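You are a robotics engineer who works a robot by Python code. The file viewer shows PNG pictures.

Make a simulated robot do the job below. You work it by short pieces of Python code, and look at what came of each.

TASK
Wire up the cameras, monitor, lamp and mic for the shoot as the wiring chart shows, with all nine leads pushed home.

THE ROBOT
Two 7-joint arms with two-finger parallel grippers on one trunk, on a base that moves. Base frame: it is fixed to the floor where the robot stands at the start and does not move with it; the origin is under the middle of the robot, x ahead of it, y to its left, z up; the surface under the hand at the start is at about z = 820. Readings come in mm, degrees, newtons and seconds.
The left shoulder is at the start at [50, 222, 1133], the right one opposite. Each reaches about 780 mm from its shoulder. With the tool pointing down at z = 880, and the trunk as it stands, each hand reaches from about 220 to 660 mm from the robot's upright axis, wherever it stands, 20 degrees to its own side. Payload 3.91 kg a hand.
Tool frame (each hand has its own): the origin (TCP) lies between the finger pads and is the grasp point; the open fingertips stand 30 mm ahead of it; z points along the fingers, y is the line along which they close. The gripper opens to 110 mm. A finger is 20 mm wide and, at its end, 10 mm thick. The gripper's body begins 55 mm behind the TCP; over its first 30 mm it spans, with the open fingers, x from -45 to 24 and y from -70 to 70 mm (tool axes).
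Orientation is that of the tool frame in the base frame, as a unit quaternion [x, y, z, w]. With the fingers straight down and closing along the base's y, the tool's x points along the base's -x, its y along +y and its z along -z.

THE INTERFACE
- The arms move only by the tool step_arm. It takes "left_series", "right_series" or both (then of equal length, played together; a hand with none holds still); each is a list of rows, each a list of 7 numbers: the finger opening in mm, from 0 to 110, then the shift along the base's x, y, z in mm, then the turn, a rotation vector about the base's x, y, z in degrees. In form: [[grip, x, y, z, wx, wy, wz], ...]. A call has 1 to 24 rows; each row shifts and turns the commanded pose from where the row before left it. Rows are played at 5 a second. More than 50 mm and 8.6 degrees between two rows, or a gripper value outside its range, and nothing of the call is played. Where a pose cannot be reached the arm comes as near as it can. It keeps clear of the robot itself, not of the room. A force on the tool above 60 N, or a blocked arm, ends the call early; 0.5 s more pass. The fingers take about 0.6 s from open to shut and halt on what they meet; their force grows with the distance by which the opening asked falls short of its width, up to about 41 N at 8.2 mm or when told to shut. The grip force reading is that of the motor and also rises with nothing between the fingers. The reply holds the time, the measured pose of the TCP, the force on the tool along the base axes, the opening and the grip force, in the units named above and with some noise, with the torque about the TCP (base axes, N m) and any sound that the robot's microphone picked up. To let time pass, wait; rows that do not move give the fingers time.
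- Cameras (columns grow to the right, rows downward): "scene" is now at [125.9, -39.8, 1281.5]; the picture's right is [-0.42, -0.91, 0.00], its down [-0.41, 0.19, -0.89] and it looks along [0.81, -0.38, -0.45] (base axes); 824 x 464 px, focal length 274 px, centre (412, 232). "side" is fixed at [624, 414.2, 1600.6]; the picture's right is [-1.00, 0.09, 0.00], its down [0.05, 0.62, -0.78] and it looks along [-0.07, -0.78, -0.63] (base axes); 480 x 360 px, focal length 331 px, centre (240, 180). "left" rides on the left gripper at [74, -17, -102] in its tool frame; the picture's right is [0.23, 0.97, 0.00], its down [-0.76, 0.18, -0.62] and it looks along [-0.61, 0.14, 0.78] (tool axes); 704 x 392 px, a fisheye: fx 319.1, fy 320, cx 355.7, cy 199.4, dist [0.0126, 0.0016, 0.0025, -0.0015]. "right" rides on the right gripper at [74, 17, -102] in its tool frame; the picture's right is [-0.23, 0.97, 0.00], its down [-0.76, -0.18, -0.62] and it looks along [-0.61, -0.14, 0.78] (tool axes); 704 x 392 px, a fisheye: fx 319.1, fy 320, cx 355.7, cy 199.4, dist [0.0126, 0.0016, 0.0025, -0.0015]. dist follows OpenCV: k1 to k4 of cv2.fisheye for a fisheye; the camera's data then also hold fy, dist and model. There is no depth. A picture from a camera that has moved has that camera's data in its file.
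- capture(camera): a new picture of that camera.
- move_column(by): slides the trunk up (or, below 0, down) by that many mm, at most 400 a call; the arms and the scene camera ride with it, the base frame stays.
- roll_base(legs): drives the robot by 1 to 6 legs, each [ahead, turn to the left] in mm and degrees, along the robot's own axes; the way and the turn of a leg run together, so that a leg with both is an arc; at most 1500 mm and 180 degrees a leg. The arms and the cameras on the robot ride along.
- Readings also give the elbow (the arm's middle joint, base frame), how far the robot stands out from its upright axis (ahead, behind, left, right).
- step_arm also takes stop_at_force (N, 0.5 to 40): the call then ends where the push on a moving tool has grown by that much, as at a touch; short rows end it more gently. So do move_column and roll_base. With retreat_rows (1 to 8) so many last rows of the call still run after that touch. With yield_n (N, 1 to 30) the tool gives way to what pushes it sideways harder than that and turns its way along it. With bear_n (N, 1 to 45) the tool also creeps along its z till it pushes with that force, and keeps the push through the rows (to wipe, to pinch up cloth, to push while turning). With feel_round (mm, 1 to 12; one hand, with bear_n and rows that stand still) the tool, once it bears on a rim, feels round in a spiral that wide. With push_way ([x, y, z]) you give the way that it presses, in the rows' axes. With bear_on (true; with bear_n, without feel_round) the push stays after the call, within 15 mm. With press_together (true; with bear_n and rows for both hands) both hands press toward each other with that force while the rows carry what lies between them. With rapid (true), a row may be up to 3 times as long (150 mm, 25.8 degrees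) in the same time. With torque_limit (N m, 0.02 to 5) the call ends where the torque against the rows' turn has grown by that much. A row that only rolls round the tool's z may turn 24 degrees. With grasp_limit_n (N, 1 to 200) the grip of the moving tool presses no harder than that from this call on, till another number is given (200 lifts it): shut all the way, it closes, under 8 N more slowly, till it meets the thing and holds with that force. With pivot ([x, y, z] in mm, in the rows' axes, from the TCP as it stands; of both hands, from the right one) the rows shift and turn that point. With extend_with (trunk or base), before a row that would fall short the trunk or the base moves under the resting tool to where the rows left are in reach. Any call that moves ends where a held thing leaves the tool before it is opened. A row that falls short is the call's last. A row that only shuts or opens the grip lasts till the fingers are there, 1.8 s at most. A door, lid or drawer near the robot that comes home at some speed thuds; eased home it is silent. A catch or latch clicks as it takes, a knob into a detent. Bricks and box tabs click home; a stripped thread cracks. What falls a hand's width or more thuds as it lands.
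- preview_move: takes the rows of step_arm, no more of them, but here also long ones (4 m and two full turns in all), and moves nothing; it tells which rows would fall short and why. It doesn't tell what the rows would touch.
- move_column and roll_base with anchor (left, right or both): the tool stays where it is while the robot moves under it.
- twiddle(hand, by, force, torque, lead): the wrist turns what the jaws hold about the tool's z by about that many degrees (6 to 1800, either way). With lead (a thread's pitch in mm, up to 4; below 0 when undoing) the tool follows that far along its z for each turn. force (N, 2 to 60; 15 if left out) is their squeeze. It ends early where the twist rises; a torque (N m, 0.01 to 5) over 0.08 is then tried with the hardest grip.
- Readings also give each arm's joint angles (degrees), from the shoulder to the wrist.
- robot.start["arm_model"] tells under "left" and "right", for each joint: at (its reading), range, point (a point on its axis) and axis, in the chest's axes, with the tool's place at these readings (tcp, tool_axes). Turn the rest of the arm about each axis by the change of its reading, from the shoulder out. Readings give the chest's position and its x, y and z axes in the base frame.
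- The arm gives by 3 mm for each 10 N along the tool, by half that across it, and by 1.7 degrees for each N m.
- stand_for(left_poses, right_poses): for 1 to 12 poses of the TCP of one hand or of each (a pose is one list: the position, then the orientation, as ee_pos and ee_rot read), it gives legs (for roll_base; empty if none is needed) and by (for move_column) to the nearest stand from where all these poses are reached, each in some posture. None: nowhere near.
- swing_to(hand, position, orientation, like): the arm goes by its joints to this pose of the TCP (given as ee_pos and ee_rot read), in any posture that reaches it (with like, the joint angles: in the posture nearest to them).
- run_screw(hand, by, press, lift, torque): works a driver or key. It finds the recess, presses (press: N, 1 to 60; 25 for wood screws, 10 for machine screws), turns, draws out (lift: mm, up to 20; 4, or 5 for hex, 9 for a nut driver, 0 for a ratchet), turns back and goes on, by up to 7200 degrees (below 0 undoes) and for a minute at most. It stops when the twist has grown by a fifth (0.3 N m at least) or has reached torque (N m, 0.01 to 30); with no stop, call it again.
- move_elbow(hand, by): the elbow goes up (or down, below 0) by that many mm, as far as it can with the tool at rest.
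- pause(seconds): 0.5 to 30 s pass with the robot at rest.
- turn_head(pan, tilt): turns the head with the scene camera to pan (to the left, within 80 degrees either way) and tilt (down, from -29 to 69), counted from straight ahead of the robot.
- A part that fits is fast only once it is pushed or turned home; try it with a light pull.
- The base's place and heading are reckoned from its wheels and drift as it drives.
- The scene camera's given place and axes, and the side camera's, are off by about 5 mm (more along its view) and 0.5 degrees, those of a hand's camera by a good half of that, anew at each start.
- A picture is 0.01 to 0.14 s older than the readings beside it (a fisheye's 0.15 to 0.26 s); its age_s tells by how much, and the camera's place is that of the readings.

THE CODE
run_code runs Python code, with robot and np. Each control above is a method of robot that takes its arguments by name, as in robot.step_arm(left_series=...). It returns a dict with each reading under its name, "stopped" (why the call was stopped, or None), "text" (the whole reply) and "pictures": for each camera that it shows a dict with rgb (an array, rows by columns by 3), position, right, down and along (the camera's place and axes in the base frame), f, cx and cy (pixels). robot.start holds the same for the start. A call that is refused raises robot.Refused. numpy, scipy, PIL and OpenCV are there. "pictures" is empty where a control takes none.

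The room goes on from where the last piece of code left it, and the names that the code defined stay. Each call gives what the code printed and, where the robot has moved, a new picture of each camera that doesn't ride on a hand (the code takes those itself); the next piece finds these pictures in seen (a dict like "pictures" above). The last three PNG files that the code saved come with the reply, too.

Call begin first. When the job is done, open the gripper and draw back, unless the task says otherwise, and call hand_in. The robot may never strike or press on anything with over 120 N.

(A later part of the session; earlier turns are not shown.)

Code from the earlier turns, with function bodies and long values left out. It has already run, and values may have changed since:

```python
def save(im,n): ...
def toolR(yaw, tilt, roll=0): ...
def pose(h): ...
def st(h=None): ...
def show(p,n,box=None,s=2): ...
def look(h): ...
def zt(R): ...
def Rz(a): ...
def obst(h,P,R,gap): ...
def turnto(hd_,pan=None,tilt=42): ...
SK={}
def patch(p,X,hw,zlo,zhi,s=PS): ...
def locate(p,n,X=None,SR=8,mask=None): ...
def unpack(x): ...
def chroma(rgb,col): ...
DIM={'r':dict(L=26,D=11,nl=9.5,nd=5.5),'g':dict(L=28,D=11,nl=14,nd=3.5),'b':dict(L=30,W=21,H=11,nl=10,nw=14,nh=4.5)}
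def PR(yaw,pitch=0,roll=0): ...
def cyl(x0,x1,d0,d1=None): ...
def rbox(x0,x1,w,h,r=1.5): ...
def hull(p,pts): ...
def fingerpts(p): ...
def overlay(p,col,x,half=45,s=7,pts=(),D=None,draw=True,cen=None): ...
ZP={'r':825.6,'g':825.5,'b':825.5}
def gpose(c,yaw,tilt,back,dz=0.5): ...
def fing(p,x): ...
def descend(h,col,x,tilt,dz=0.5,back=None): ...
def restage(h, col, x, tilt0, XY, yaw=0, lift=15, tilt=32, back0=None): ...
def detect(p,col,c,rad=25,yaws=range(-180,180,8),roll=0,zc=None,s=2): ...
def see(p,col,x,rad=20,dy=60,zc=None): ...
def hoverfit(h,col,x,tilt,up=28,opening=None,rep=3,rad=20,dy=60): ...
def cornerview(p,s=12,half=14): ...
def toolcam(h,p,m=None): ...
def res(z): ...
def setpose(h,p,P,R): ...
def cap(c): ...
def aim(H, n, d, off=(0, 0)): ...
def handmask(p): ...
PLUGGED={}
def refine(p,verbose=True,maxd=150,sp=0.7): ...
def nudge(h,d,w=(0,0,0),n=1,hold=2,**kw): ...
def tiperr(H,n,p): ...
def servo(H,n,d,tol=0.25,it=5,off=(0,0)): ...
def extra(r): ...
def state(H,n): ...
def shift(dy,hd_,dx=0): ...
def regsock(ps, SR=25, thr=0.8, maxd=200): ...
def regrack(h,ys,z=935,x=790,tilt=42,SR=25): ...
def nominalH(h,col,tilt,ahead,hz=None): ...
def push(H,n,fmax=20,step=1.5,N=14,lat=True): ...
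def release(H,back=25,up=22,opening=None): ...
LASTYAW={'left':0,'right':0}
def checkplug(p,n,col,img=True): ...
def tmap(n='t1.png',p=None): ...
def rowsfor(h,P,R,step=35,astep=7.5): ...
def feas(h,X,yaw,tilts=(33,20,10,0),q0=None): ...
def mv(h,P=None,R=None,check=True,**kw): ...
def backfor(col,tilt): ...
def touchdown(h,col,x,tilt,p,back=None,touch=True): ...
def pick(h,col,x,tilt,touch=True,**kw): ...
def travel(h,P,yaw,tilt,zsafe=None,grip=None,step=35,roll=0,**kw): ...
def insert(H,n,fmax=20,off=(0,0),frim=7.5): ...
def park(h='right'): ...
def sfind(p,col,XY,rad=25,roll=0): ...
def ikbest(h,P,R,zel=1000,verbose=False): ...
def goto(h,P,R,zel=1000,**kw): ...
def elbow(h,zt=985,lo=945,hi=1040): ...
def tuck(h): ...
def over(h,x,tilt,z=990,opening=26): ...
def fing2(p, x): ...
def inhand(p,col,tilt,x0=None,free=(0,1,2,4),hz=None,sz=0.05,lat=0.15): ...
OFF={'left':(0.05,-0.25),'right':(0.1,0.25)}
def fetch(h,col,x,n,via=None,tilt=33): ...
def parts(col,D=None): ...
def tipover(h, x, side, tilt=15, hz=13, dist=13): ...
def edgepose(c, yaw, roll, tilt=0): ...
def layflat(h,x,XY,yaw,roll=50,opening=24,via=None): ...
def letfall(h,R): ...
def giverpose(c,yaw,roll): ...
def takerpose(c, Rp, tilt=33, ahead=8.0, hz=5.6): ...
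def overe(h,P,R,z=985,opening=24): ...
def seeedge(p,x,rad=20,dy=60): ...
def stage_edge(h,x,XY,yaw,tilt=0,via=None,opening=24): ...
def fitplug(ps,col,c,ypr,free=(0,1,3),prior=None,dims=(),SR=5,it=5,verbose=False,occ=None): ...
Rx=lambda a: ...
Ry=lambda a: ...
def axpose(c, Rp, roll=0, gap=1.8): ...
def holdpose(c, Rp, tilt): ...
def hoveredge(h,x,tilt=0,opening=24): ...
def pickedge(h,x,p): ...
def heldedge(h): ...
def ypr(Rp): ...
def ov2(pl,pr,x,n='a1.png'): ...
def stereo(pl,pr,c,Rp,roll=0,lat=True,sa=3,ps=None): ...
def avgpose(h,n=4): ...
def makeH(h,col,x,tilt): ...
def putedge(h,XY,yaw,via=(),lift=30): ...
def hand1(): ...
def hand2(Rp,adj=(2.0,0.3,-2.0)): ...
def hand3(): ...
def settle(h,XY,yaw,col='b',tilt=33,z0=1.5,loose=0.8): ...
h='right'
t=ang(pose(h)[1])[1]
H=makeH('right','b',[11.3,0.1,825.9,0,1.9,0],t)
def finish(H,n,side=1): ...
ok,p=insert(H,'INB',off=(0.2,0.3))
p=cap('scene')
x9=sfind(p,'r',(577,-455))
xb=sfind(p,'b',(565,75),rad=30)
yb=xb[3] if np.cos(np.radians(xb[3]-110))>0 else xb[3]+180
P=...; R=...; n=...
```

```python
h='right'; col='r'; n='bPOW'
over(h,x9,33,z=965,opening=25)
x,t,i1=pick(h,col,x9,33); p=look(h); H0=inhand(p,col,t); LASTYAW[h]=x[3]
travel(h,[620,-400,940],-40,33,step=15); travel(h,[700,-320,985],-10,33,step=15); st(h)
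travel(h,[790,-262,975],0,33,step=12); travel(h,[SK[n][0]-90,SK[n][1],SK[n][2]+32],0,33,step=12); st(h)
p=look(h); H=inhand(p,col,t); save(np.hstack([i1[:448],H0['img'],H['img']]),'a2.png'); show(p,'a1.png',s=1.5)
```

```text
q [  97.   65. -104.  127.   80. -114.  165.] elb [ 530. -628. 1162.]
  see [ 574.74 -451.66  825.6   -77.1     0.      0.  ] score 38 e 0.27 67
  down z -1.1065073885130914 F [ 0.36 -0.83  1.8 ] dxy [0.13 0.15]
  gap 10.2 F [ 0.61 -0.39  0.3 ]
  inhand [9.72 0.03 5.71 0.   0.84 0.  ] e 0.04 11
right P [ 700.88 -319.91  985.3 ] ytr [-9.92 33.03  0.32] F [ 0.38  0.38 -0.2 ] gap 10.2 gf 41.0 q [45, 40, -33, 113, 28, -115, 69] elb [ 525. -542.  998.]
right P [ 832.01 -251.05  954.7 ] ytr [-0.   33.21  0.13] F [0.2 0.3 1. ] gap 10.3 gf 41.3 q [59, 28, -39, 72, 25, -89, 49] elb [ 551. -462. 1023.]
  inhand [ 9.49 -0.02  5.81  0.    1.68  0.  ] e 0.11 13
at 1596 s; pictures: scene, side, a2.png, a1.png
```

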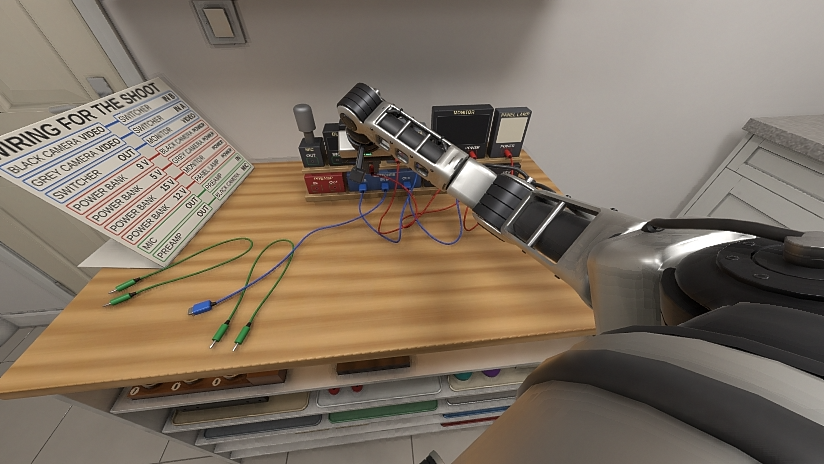

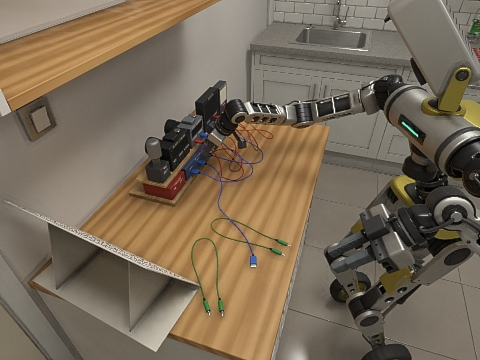

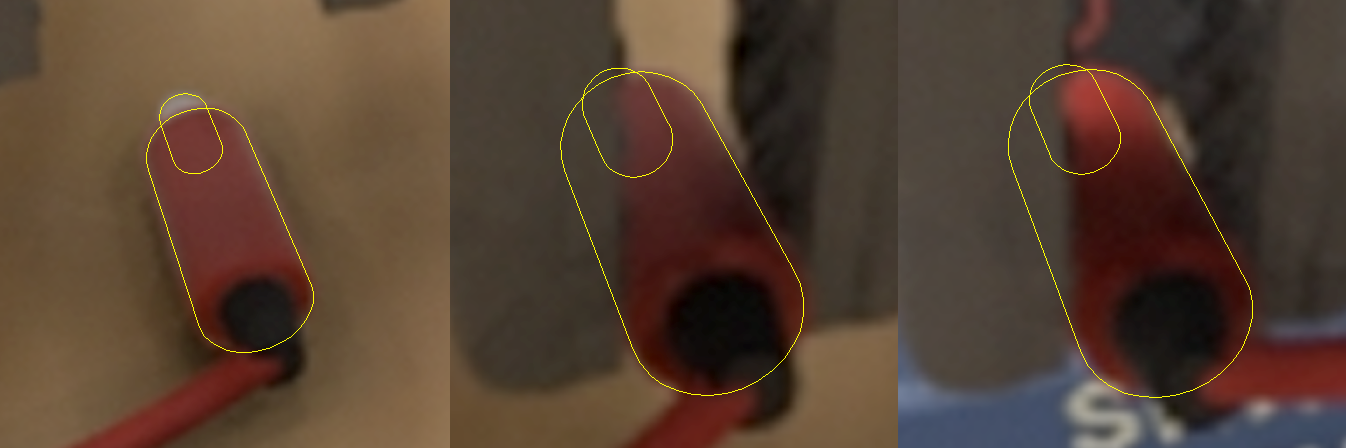

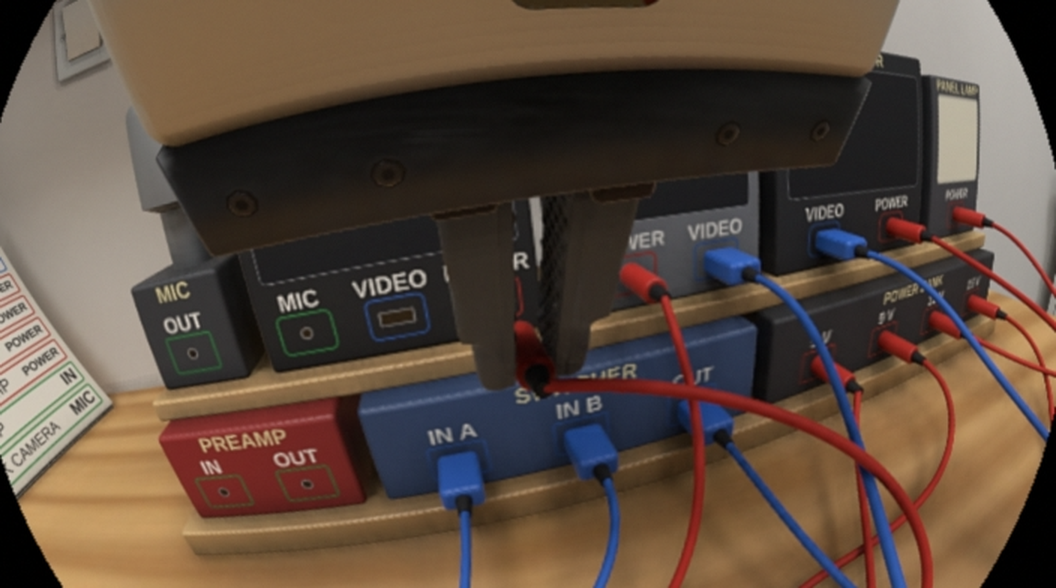

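```python
H=makeH('right','r',(H0['x']+H['x'])/2,t)
ok,p=insert(H,'bPOW',off=OFF['right']); print(ok); show(p,'a1.png',s=1.5)
if ok: im=finish(H,'bPOW',side=1); save(im,'a.png')
```

```text
refine [('preIN', 0.98, [1.1, 0.3]), ('preOUT', 0.99, [1.1, 0.2]), ('INA', 0.97, [1.1, 0.1]), ('INB', 0.97, [1.0, 0.1]), ('mic', 0.88, [1.0, 0.5]), ('bMIC', 0.98, [1.1, 0.2]), ('bVID', 0.97, [1.1, 0.2]), ('gPOW', 0.97, [1.0, 0.2]), ('gVID', 0.96, [0.9, 0.1])] dP [ 0.1  -0.98 -0.24]
  err [-7.98 -1.64  0.71] rot [ 0.07 -0.1   0.08] F [ 1.02 -1.09  0.4 ]
  err [-0.08  0.21 -0.22] rot [ 0.05 -0.14  0.06] F [-0.14 -0.17  0.2 ]
  tip [-0.94 -0.03 -0.  ] F [-0.05 -0.89 -0.3 ] M [0.01 0.03 0.  ] gap 10.3
  tip [ 0.11 -0.23  0.98] F [ 0.11 -0.5  -0.4 ] M [ 0.05  0.02 -0.01] gap 10.3
  tip [ 1.    0.1  -0.06] F [-0.01 -0.98  0.5 ] M [-0.03  0.01 -0.05] gap 10.3
  tip [ 2.29  0.07 -0.07] F [-1.98 -0.97  0.  ] M [-0.01  0.04 -0.03] gap 10.3
  tip [ 3.26  0.07 -0.1 ] F [-2.47 -1.84  0.3 ] M [-0.02  0.08 -0.1 ] gap 10.3
  tip [ 4.02  0.03 -0.03] F [-5.51 -0.86  0.  ] M [-0.03  0.1  -0.03] gap 10.3
  tip [ 4.87  0.03 -0.04] F [-6.64 -1.03  0.4 ] M [ 0.03  0.16 -0.05] gap 10.3
  tip [ 5.85  0.08 -0.07] F [-9.72 -3.23  0.3 ] M [-0.06  0.25 -0.12] gap 10.3
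  tip [ 7.81  0.05 -0.15] F [-7.93 -0.82 -1.2 ] M [-0.05  0.2  -0.03] gap 10.3
  >>  | heard: snap
  tip [ 9.17  0.05 -0.15] F [-8.28 -0.76 -1.  ] M [-0.02  0.21 -0.01] gap 10.3
  tip [10.24  0.03 -0.2 ] F [-8.91 -0.81  0.4 ] M [-0.04  0.17 -0.05] gap 10.3
  tip [10.31  0.03 -0.26] F [-13.71  -3.33   0.5 ] M [-0.03  0.26 -0.07] gap 10.3
  tip [10.29  0.04 -0.37] F [-17.19  -1.57   0.  ] M [-0.05  0.38 -0.06] gap 10.3
  tip [10.35  0.04 -0.6 ] F [-20.16  -2.53  -0.7 ] M [-0.06  0.43 -0.07] gap 10.3
  snap True depth 10.4 of 9.5
True
  check bPOW gap to panel -0.0 yaw,pitch [0.56 1.14] e 0.13 58 refs 6
at 1622 s; pictures: scene, side, a1.png, a.png
```

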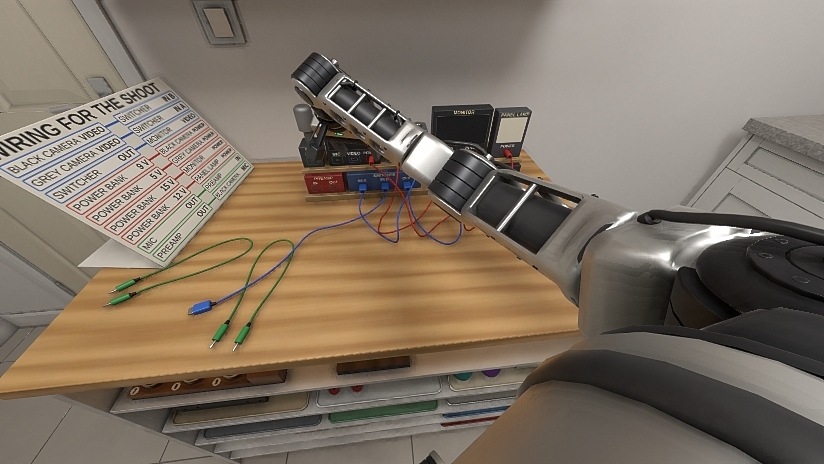

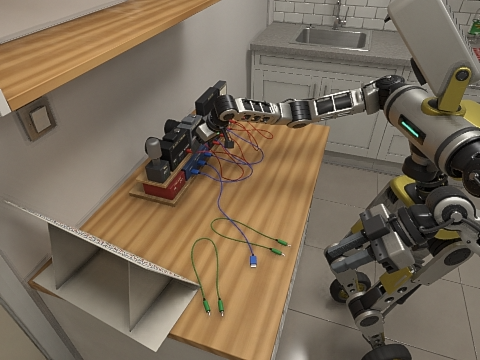

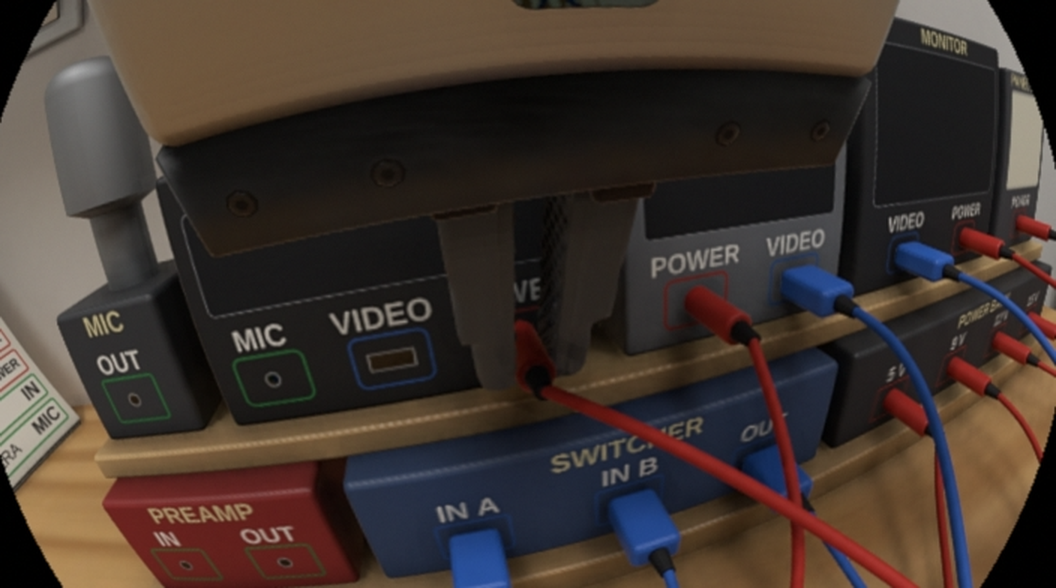

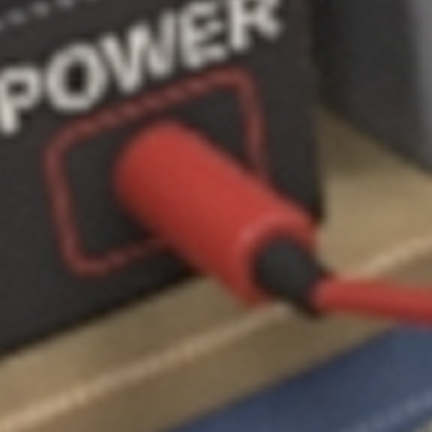

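```python
h='right'; col='b'; n='bVID'; xb[3]=yb
mv(h,[770,-220,1010],toolR(0,33),fix=False)
over(h,xb,33,z=965,opening=33)
x,t,i1=pick(h,col,xb,33); p=look(h); H0=inhand(p,col,t); LASTYAW[h]=x[3]
travel(h,[580,-40,950],85,33,step=15); travel(h,[600,-200,975],50,33,step=20); travel(h,[690,-240,990],15,33,step=20); st(h)
travel(h,[790,-212,975],0,33,step=12); travel(h,[SK[n][0]-90,SK[n][1],SK[n][2]+32],0,33,step=12); st(h)
p=look(h); H=inhand(p,col,t); save(np.hstack([i1[:448],H0['img'],H['img']]),'a2.png'); show(p,'a1.png',s=1.5)
```

```text
q [ 63.  -6. -41.  59.  56. -85. -35.] elb [ 498. -296. 1028.]
  see [564.88  71.46 825.65 107.38   0.     0.  ] score 50 e 0.28 89
  see [565.07  69.68 825.65 107.21   0.     0.  ] score 52 e 0.29 95
  down z 0.19349261148686314 F [ 1.6  -0.18  2.9 ] dxy [0.44 0.33]
  gap 17.9 F [0.41 0.07 3.6 ]
  inhand [8.51 0.39 5.68 0.   0.39 0.  ] e 0.23 36
right P [ 689.07 -239.9   989.7 ] ytr [14.99 33.08  0.12] F [-0.63 -0.82  0.5 ] gap 17.9 gf 41.0 q [50, 35, -38, 110, 34, -106, 54] elb [ 536. -509. 1004.]
right P [ 830.95 -205.62  955.3 ] ytr [ 0.23 33.09  0.04] F [-0.34  0.29  0.  ] gap 17.9 gf 41.2 q [63, 21, -42, 64, 23, -88, 50] elb [ 553. -423. 1035.]
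  inhand [11.75 -0.04  5.03  0.   -3.87  0.  ] e 0.09 19
at 1650 s; pictures: scene, side, a2.png, a1.png
```

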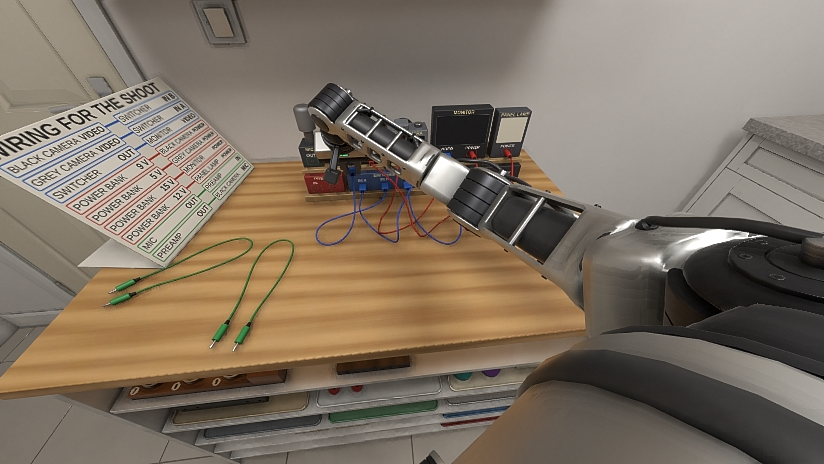

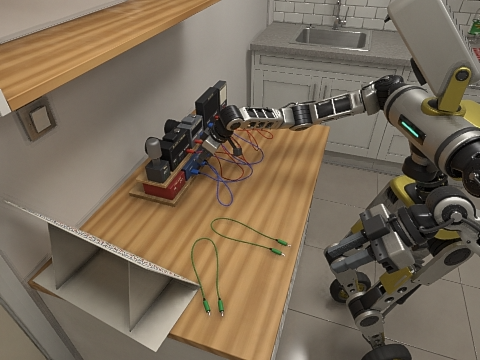

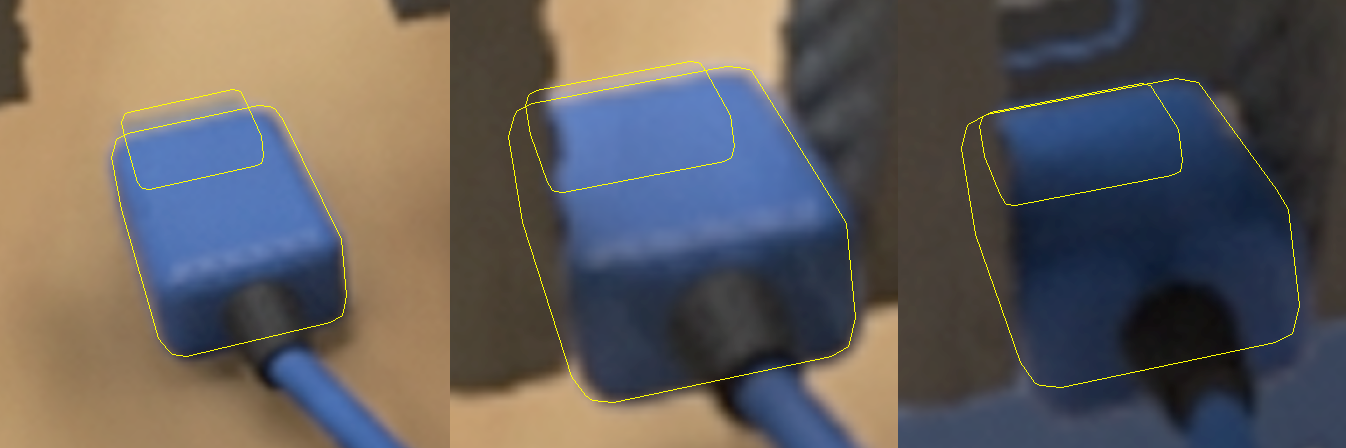

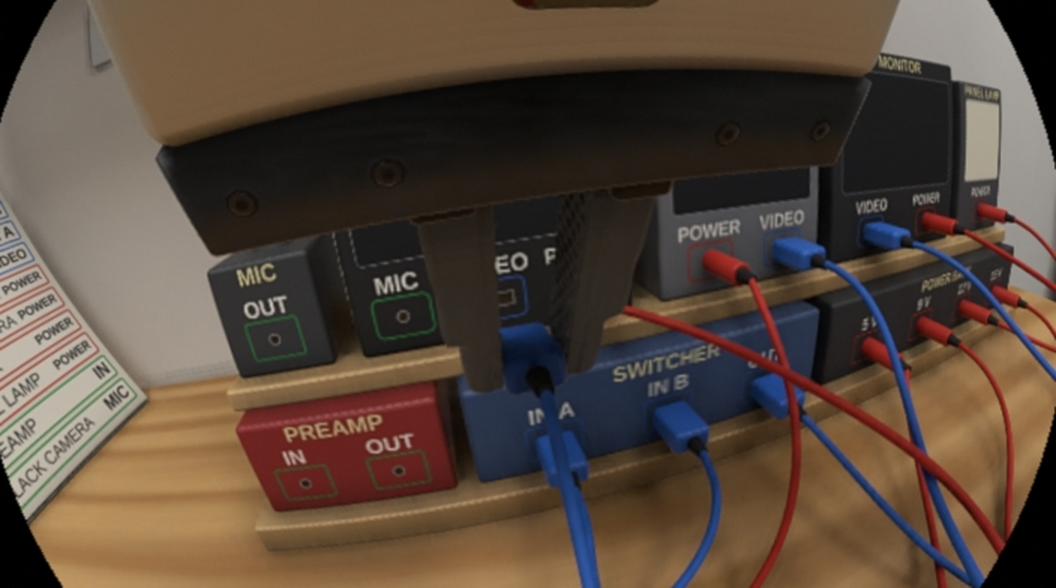

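```python
H=makeH('right','b',[8.3,0.3,825.75,0,1.1,0],t)
ok,p=insert(H,'bVID',off=(0.2,0.2)); print(ok); show(p,'a1.png',s=1.5)
if ok: im=finish(H,'bVID',side=-1); save(im,'a.png')
```

```text
refine [('preIN', 0.99, [1.5, -1.2]), ('preOUT', 0.99, [1.2, -1.1]), ('INB', 0.96, [0.5, -1.0]), ('mic', 0.87, [1.3, -0.5]), ('bMIC', 0.98, [1.1, -0.7]), ('bVID', 0.88, [0.8, -0.7]), ('gPOW', 0.97, [0.4, -0.6])] dP [ 0.77 -0.87  0.28]
  err [-7.78 -1.31 -0.1 ] rot [-0.04 -0.16  0.39] F [ 0.07 -0.41  0.2 ]
  err [-0.71  0.23 -0.5 ] rot [-0.03 -0.2   0.38] F [-0.13  0.05 -0.3 ]
  err [ 0.41 -0.13  0.53] rot [-0.02 -0.21  0.41] F [-0.49  0.12  0.2 ]
  err [ 0.47 -0.11  0.32] rot [-0.03 -0.18 -0.11] F [-0.3  0.2 -0.1]
  tip [-1.54 -0.    0.67] F [-0.09 -0.04  0.2 ] M [-0.04  0.   -0.02] gap 17.9
  tip [-0.26 -0.31  0.73] F [-0.63 -0.06  0.9 ] M [ 0.02 -0.02 -0.01] gap 17.9
  tip [1.02 0.04 0.71] F [-1.27 -1.1   2.1 ] M [-0.05 -0.04 -0.03] gap 17.9
  tip [1.95 0.4  0.73] F [-4.61 -0.69  2.8 ] M [-0.03 -0.   -0.03] gap 17.9
  tip [2.31 0.5  0.76] F [-6.53 -1.53  1.5 ] M [-0.01  0.12 -0.03] gap 17.9
  tip [3.18 0.41 0.75] F [-7.39 -0.81  1.3 ] M [-0.02  0.14 -0.01] gap 17.9
  tip [3.73 0.43 0.74] F [-9.2  -1.16  2.  ] M [-0.03  0.15 -0.03] gap 17.9
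  tip [4.38 0.42 0.67] F [-12.29  -2.82   2.4 ] M [-0.08  0.19 -0.07] gap 17.4
  tip [6.8  0.44 0.58] F [-9.62 -1.45  1.9 ] M [-0.04  0.2  -0.03] gap 17.4
  >>  | heard: snap
  tip [8.23 0.43 0.57] F [-10.36  -1.99   0.8 ] M [-0.01  0.22 -0.03] gap 17.4
  tip [8.57 0.42 0.51] F [-15.53  -1.39   1.2 ] M [-0.04  0.29 -0.07] gap 17.4
  tip [8.64 0.49 0.47] F [-18.98  -2.24   2.6 ] M [-0.08  0.3  -0.08] gap 17.4
  tip [8.61 0.44 0.45] F [-24.05  -3.35   2.2 ] M [-0.11  0.46 -0.07] gap 17.4
  snap True depth 8.6 of 8.7
True
  check bVID gap to panel -1.3 yaw,pitch [-3.63 -0.72] e 0.46 66 refs 6
at 1677 s; pictures: scene, side, a1.png, a.png
```

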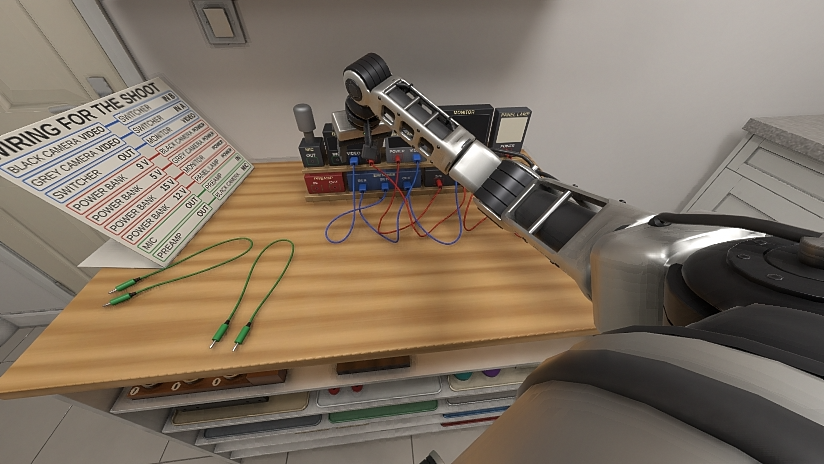

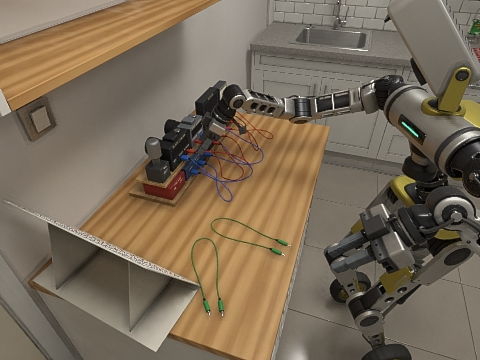

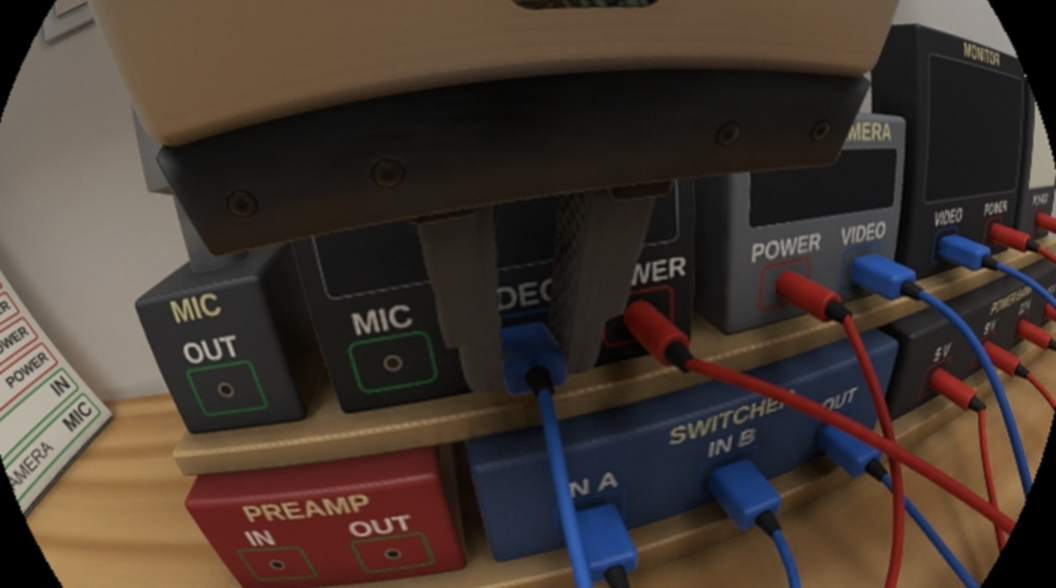

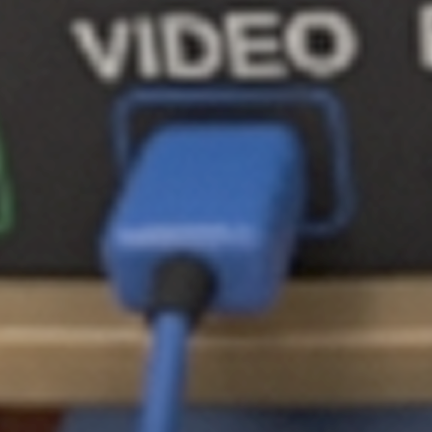

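```python
mv('right',[770,-240,1030],toolR(10,33),fix=False); tuck('right'); st()
shift(114,-45); st()
p=tmap()
```

```text
left P [ 345.69  202.49 1100.2 ] ytr [18.68 49.85 -0.19] F [ 0.68  0.19 -1.1 ] gap 25.8 gf 0.1 q [11, 77, 13, 131, 71, -73, 30] elb [ -48.  196. 1094.]
right P [ 663.96 -376.26 1099.5 ] ytr [38.82 50.1  -0.21] F [0.31 0.79 0.5 ] gap 69.3 gf 0.0 q [12, 77, 11, 131, 71, -73, 30] elb [ 448. -703. 1092.]
base [ 128.24 -294.14] 28.7 out [465.0, 293.0, 583.0, 583.0] chest [ 129.82 -294.   1148.4 ] travel [-391.0, 91.0] t 1680.4
left P [ 664.15 -260.85 1098.5 ] ytr [-55.95  49.88  -0.1 ] F [0.24 0.21 0.  ] gap 25.8 gf 0.1 q [11, 77, 13, 131, 71, -73, 30] elb [ 554.  119. 1094.]
right P [ 188.78 -718.71 1099.9 ] ytr [-35.99  50.03  -0.06] F [-0.54 -0.02 -0.4 ] gap 69.3 gf 0.1 q [12, 77, 11, 131, 71, -73, 30] elb [-189. -599. 1092.]
base [ 128.01 -186.55] -46.1 out [466.0, 293.0, 583.0, 583.0] chest [ 128.18 -180.15 1148.9 ] travel [-390.0, 92.0] t 1692.4
at 1692 s; pictures: scene, side, t1.png
```

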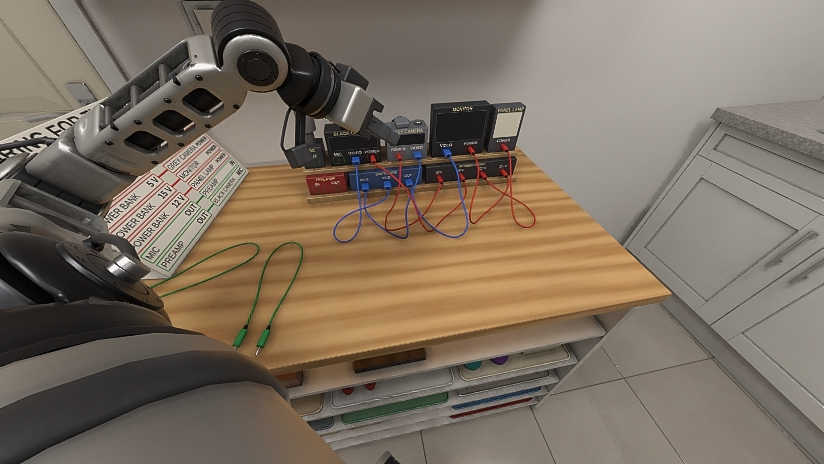

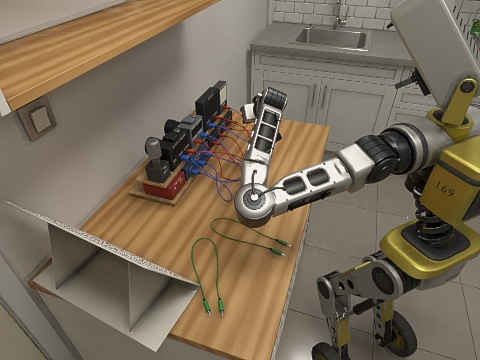

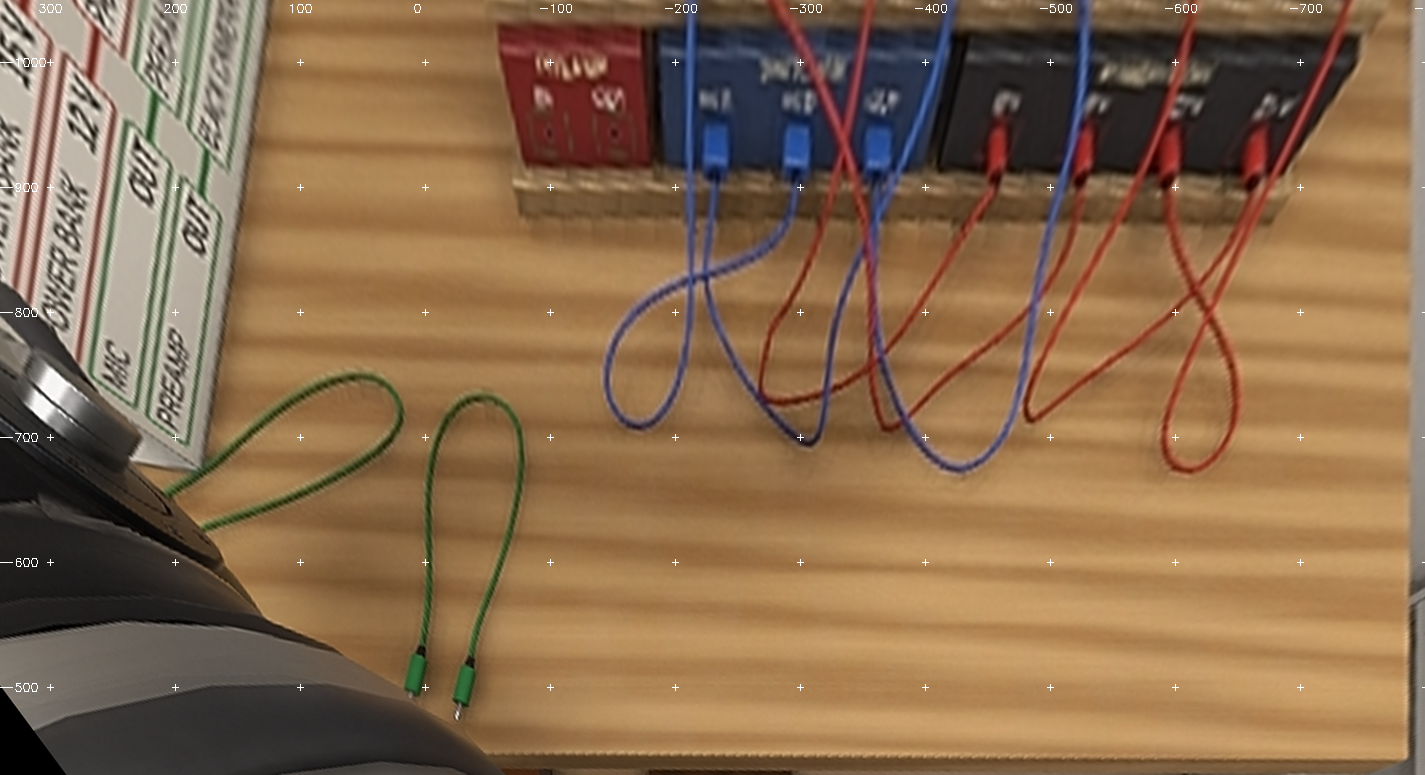

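```python
goto('left',[760,-330,1000],toolR(0,42)); elbow('left')
print(regrack('left',[-400,-250,-120],z=975,x=765,SR=22))
print(regrack('left',[-120,-260,-420],z=975,x=765,SR=5)); st()
show(look('left'),'a1.png',s=1.5)
```

```text
regsock 18 [-3.94 -9.69 -0.55] res 0.41 1.2
[-3.94 -9.69 -0.55]
regsock 22 [-0.2   0.68 -0.29] res 0.28 1.2
[-0.2   0.68 -0.29]
left P [ 766.51 -421.61  975.7 ] ytr [-0.02 41.81  0.14] F [-0.08 -0.8   0.2 ] gap 110.0 gf 0.0 q [55, 20, -35, 78, 4, -101, 62] elb [ 560. -167.  998.]
right P [ 199.57 -720.03 1099.9 ] ytr [-35.16  50.03  -0.06] F [ 0.14  0.17 -0.1 ] gap 69.3 gf 0.1 q [12, 77, 12, 131, 71, -73, 30] elb [-180. -606. 1092.]
base [ 131.07 -188.81] -45.2 out [682.0, 293.0, 387.0, 583.0] chest [ 130.4  -183.19 1148.  ] travel [-390.0, 92.0] t 1706.0
at 1706 s; pictures: scene, side, a1.png
```

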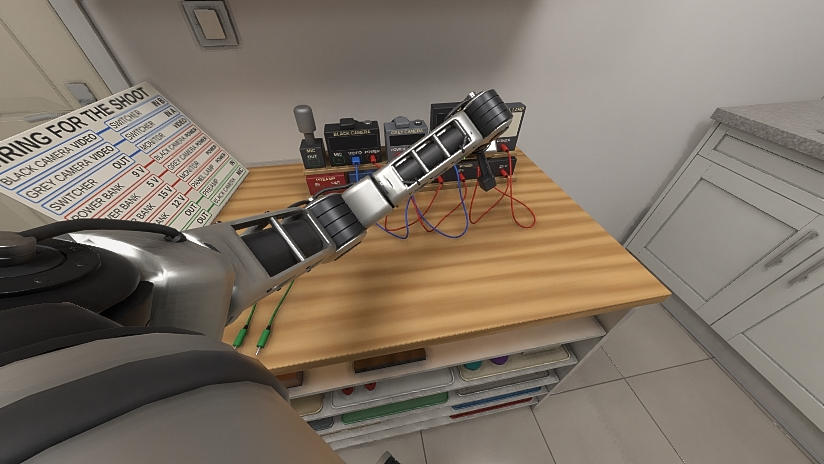

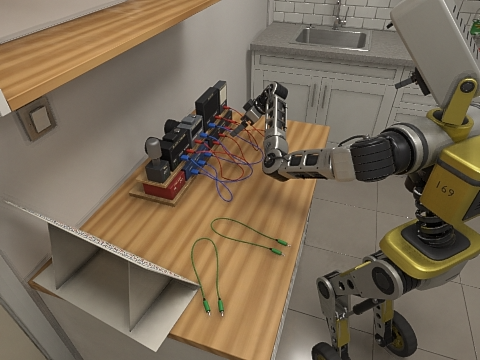

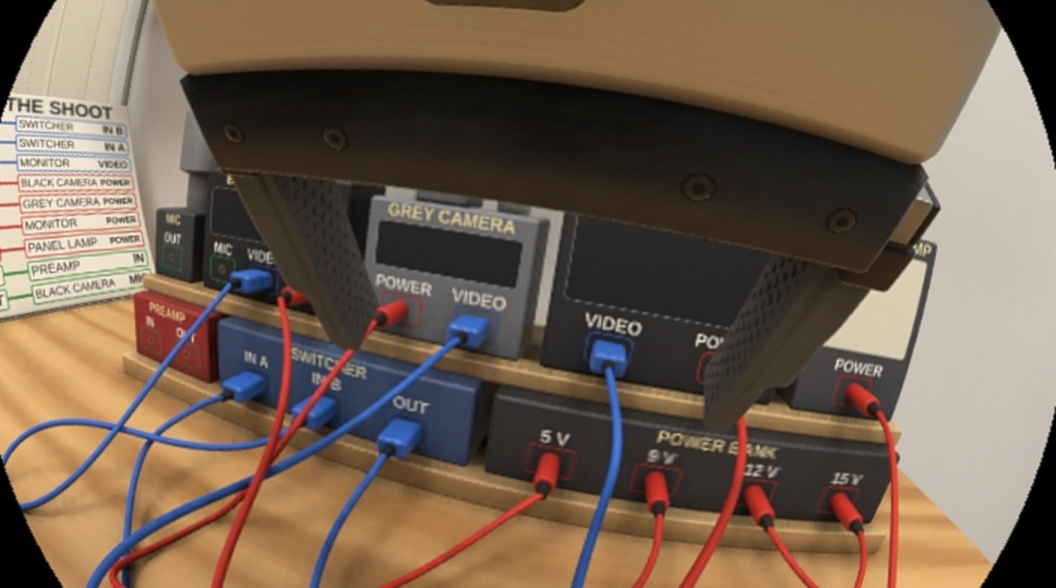

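```python
h='left'; xg=np.array([502,-28,825.5,175,0,0.])
for yaw in (120,150,175,200):
    P,R=gpose(xg,yaw,33,8); print(yaw,[(np.round(q).astype(int).tolist(),round(e,1)) for q,e in (ikbest(h,P,R),ikbest(h,P+[0,0,40],R),ikbest(h,P+[0,0,110],R))])
print(ZP)
```

```text
120 [([5, 87, -36, 130, 83, -97, -151], np.float64(0.0)), ([97, 92, -121, 134, 89, -102, -151], np.float64(0.0)), ([38, 98, -48, 138, 103, -108, -151], np.float64(0.0))]
150 [([88, 96, -118, 123, 96, -89, -139], np.float64(0.0)), ([100, 101, -120, 126, 98, -99, -138], np.float64(0.0)), ([74, 103, -83, 130, 110, -106, -136], np.float64(0.0))]
175 [([90, 105, -119, 120, 102, -84, -129], np.float64(0.0)), ([98, 109, -117, 123, 104, -95, -126], np.float64(0.0)), ([91, 111, -97, 126, 114, -104, -122], np.float64(0.0))]
200 [([-51, 49, 44, 119, 92, -104, -113], np.float64(0.0)), ([-54, 50, 52, 123, 98, -108, -109], np.float64(0.0)), ([-59, 54, 67, 126, 111, -113, -101], np.float64(0.0))]
{'r': 825.6, 'g': 825.5, 'b': 825.65}
at 1706 s; pictures: none, as the robot has not moved
```

```python
mv(h,[720,-300,1020],toolR(0,40),grip=60,fix=False)
ps=[]
xx=xg.copy(); xx[3]=205
over(h,xx,33,z=965,opening=70)
for yaw in (215,175,140):
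    P,R=gpose(xg,yaw,33,6); mv(h,P+[0,0,25],R,fix=False,grip=70); ps.append(look(h)); st(h)
y,e,n=see(ps[1],'g',xg,rad=15)
y,e,n,D=fitplug(ps,'g',y[:3],y[3:],free=(0,1,2,3),dims=('L','D'),SR=4,occ=fing); print(y,e,n,D)
save(np.hstack([overlay(p,'g',y,s=5,half=48,D=D) for p in ps]),'a1.png')
```

```text
q [ -57.   52.   69.  127.  111. -114.  -97.] elb [ 399.  206. 1046.]
left P [513.66 -19.18 874.2 ] ytr [-145.22   33.36   -0.15] F [-0.97 -0.77  0.1 ] gap 70.0 gf 0.0 q [-57, 44, 54, 122, 97, -102, -102] elb [ 362.  204. 1025.]
left P [515.7 -28.8 877.2] ytr [175.06  32.89   0.05] F [ 0.35  0.93 -0.2 ] gap 70.0 gf 0.1 q [-53, 61, 42, 122, 94, -107, -125] elb [ 445.  196. 1060.]
left P [513.59 -36.77 876.2 ] ytr [139.75  32.85  -0.01] F [-0.21 -0.75 -0.2 ] gap 70.0 gf 0.0 q [-53, 78, 32, 128, 90, -104, -143] elb [ 510.  166. 1102.]
  see [498.94 -26.17 825.5  167.65   0.     0.  ] score 49 e 0.21 68
[500.82 -25.98 826.29 167.8    0.     0.  ] 0.2654273215336197 216 {'L': np.float64(26.76367320847735), 'D': np.float64(11.272623642374743), 'nl': 14, 'nd': 3.5}
at 1718 s; pictures: scene, side, a1.png
```

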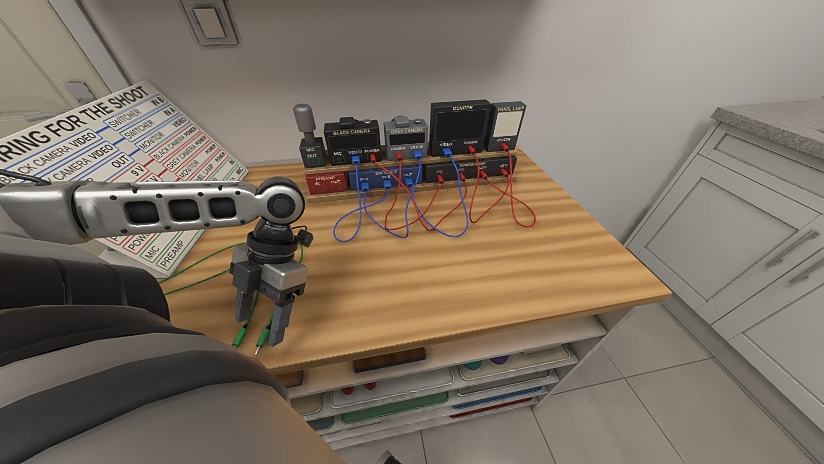

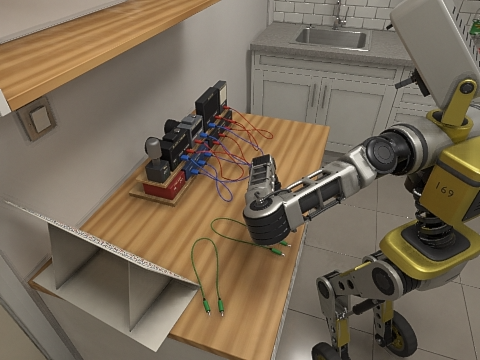

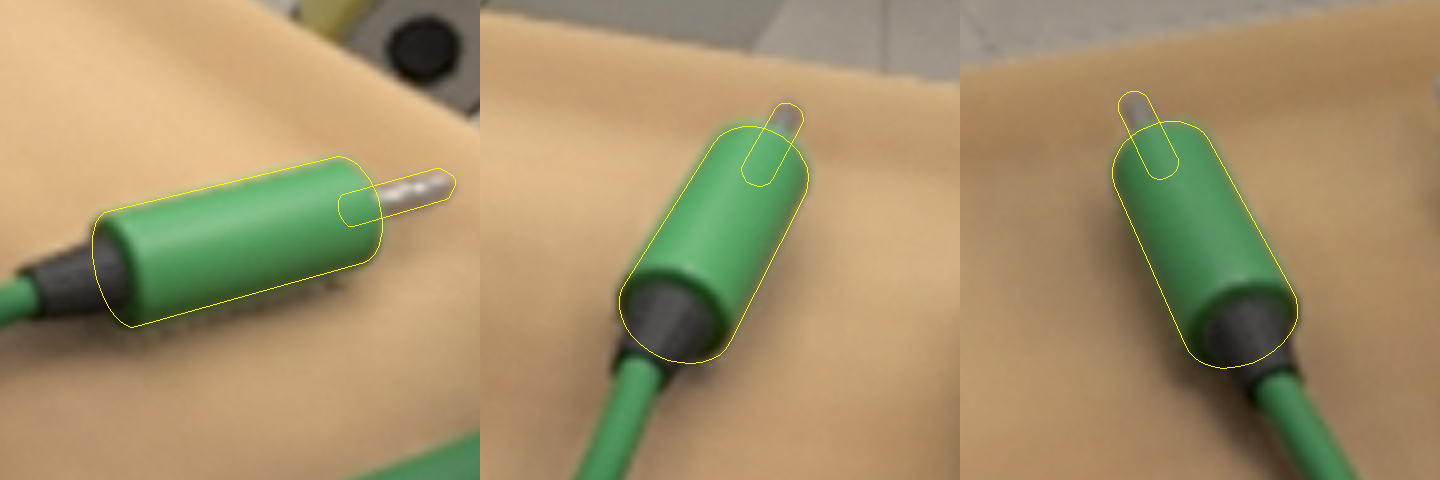

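```python
DIM['g'].update(L=27.2,D=11.3,nl=14); ZP['g']=825.6
col='g'; n='preOUT'; y[2]=825.6
P,R=gpose(y,y[3],33,7); mv(h,P+[0,0,30],R,fix=False,grip=25)
x,t,i1=pick(h,col,y,33); p=look(h); H0=inhand(p,col,t); LASTYAW[h]=x[3]
travel(h,[540,-50,925],205,33,step=15); st(h); LASTYAW[h]=-155
travel(h,[600,-100,950],-95,33,step=15); st(h)
travel(h,[690,-115,950],-35,33,step=15); st(h)
travel(h,[780,-125,935],0,33,step=15); travel(h,[815,-140,895],0,33,step=12); st(h)
p=look(h); H1=inhand(p,col,t); save(np.hstack([i1[:448],H0['img'],H1['img']]),'a2.png'); show(p,'a1.png',s=1.5)
```

```text
see [500.23 -26.04 825.6  167.8    0.     0.  ] score 50 e 0.17 67
  down z 0.39349261148679493 F [-0.01  0.76  2.5 ] dxy [0.16 0.14]
  gap 10.6 F [ 0.36 -0.06 -1.2 ]
  inhand [6.81 0.43 5.69 0.   1.1  0.  ] e 0.05 17
left P [538.96 -50.45 925.8 ] ytr [-155.14   33.24   -0.05] F [ 0.71 -0.12  0.1 ] gap 10.6 gf 40.7 q [-47, 55, 52, 121, 103, -109, -98] elb [ 429.  189. 1035.]
left P [600.63 -99.86 949.2 ] ytr [-94.86  33.2    0.05] F [-0.81 -0.15 -0.1 ] gap 10.6 gf 40.8 q [-44, 49, 58, 127, 94, -87, -44] elb [ 408.  189. 1011.]
left P [ 688.54 -116.48  948.5 ] ytr [-34.9   32.92   0.13] F [ 0.31 -0.19 -1.3 ] gap 10.6 gf 40.6 q [-37, 58, 46, 130, 58, -78, 25] elb [ 450.  173. 1024.]
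left P [ 816.1  -140.01  894.9 ] ytr [ 0.06 33.17 -0.02] F [-1.11  0.27 -0.7 ] gap 10.6 gf 40.6 q [-46, 110, 16, 100, 59, -49, 88] elb [ 583.   69. 1206.]
  inhand [6.32 0.29 5.68 0.   1.14 0.  ] e 0.14 18
at 1739 s; pictures: scene, side, a2.png, a1.png
```

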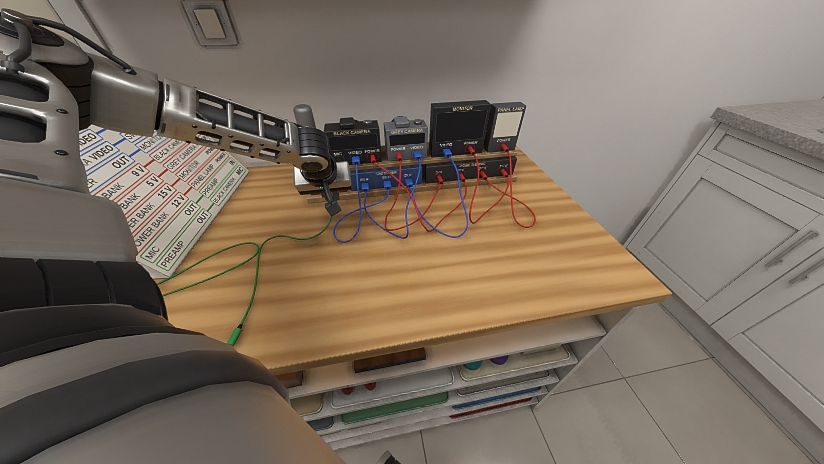

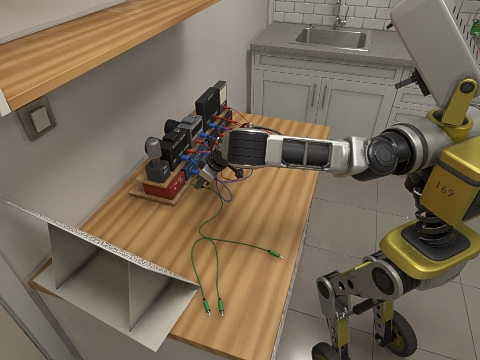

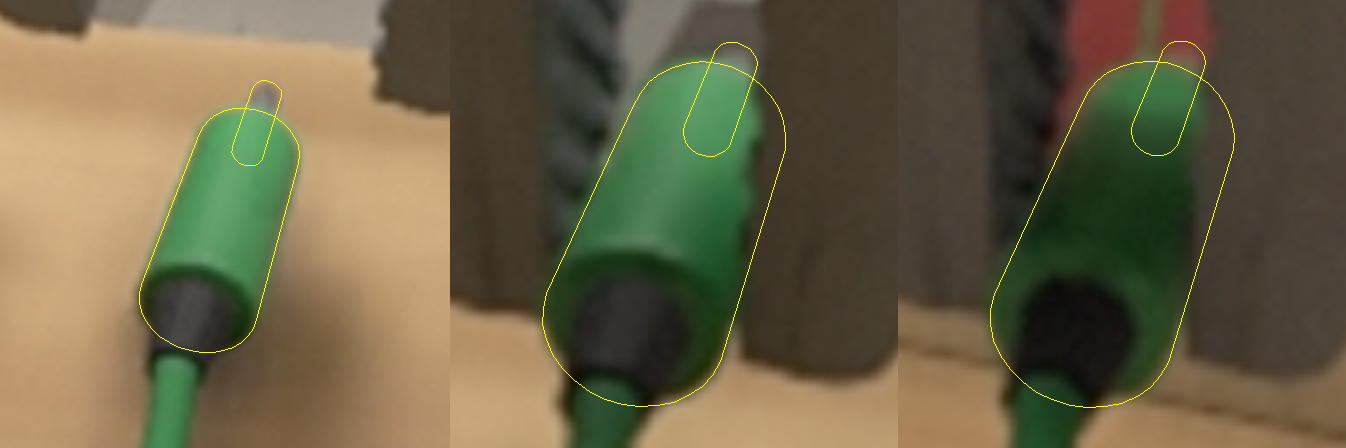

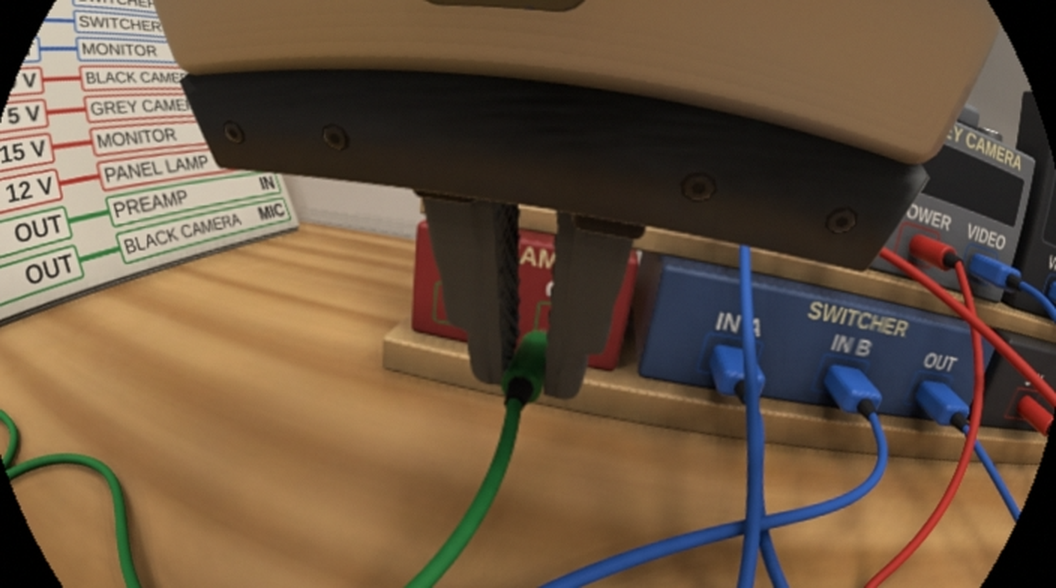

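```python
H=makeH('left','g',(H0['x']+H1['x'])/2,t)
ok,p=insert(H,'preOUT',off=OFF['left']); print(ok); show(p,'a1.png',s=1.5)
```

```text
refine [('preIN', 0.98, [-0.5, -0.2]), ('INB', 0.97, [1.5, 0.1])] dP [-1.22 -0.04  0.6 ]
  err [-9.82 -0.74  0.96] rot [0.24 0.01 0.31] F [ 0.18 -1.13 -0.1 ]
  err [-0.76  0.17  0.28] rot [0.19 0.06 0.3 ] F [0.3  0.79 0.1 ]
  tip [-2.16  0.07 -1.55] F [ 1.16 -0.14 -0.4 ] M [-0.03  0.02 -0.01] gap 10.6
  tip [-0.91  0.84 -0.51] F [-0.16 -0.62 -0.8 ] M [ 0.01 -0.01 -0.02] gap 10.6
  tip [0.49 0.36 0.18] F [-1.92  0.12  0.2 ] M [0.   0.02 0.02] gap 10.6
  tip [2.56 0.07 1.13] F [-0.88  0.26  1.6 ] M [-0.05 -0.07 -0.05] gap 10.6
  tip [2.95 0.14 1.02] F [-2.01 -1.13  2.2 ] M [-0.03 -0.05 -0.04] gap 10.6
  tip [4.89 0.1  1.04] F [-2.08 -1.71  2.4 ] M [-0.01 -0.05 -0.04] gap 10.6
  tip [6.2  0.02 0.99] F [-1.98 -0.23  2.2 ] M [ 0.03 -0.03  0.03] gap 10.6
  tip [ 7.11 -0.05  1.12] F [-3.61  0.46  1.7 ] M [0.01 0.04 0.01] gap 10.6
  tip [ 7.91 -0.04  1.09] F [-6.57 -0.77  0.2 ] M [-0.01  0.09 -0.01] gap 10.6
  tip [ 8.51 -0.08  1.09] F [-7.18 -0.39  1.7 ] M [-0.02  0.11 -0.01] gap 10.6
  tip [ 8.97 -0.08  1.11] F [-9.43  1.45  2.  ] M [-0.03  0.15  0.01] gap 10.6
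  >>  | heard: snap
  tip [11.76 -0.03  1.03] F [-6.23 -0.29 -0.3 ] M [-0.01  0.14 -0.02] gap 10.6
  tip [12.89 -0.06  1.01] F [-6.88 -0.8   0.9 ] M [ 0.01  0.15 -0.02] gap 10.6
  tip [13.14 -0.05  0.95] F [-9.83 -0.59  1.3 ] M [-0.01  0.14  0.  ] gap 10.6
  tip [13.18 -0.07  0.95] F [-14.09   0.11   1.7 ] M [-0.04  0.21 -0.03] gap 10.6
  tip [13.18 -0.09  0.87] F [-15.66   0.18   1.7 ] M [-0.03  0.25  0.02] gap 10.6
  tip [13.31 -0.1   0.82] F [-20.76   0.29   2.8 ] M [0.01 0.37 0.04] gap 10.6
  snap True depth 13.3 of 14.0
True
at 1760 s; pictures: scene, side, a1.png
```

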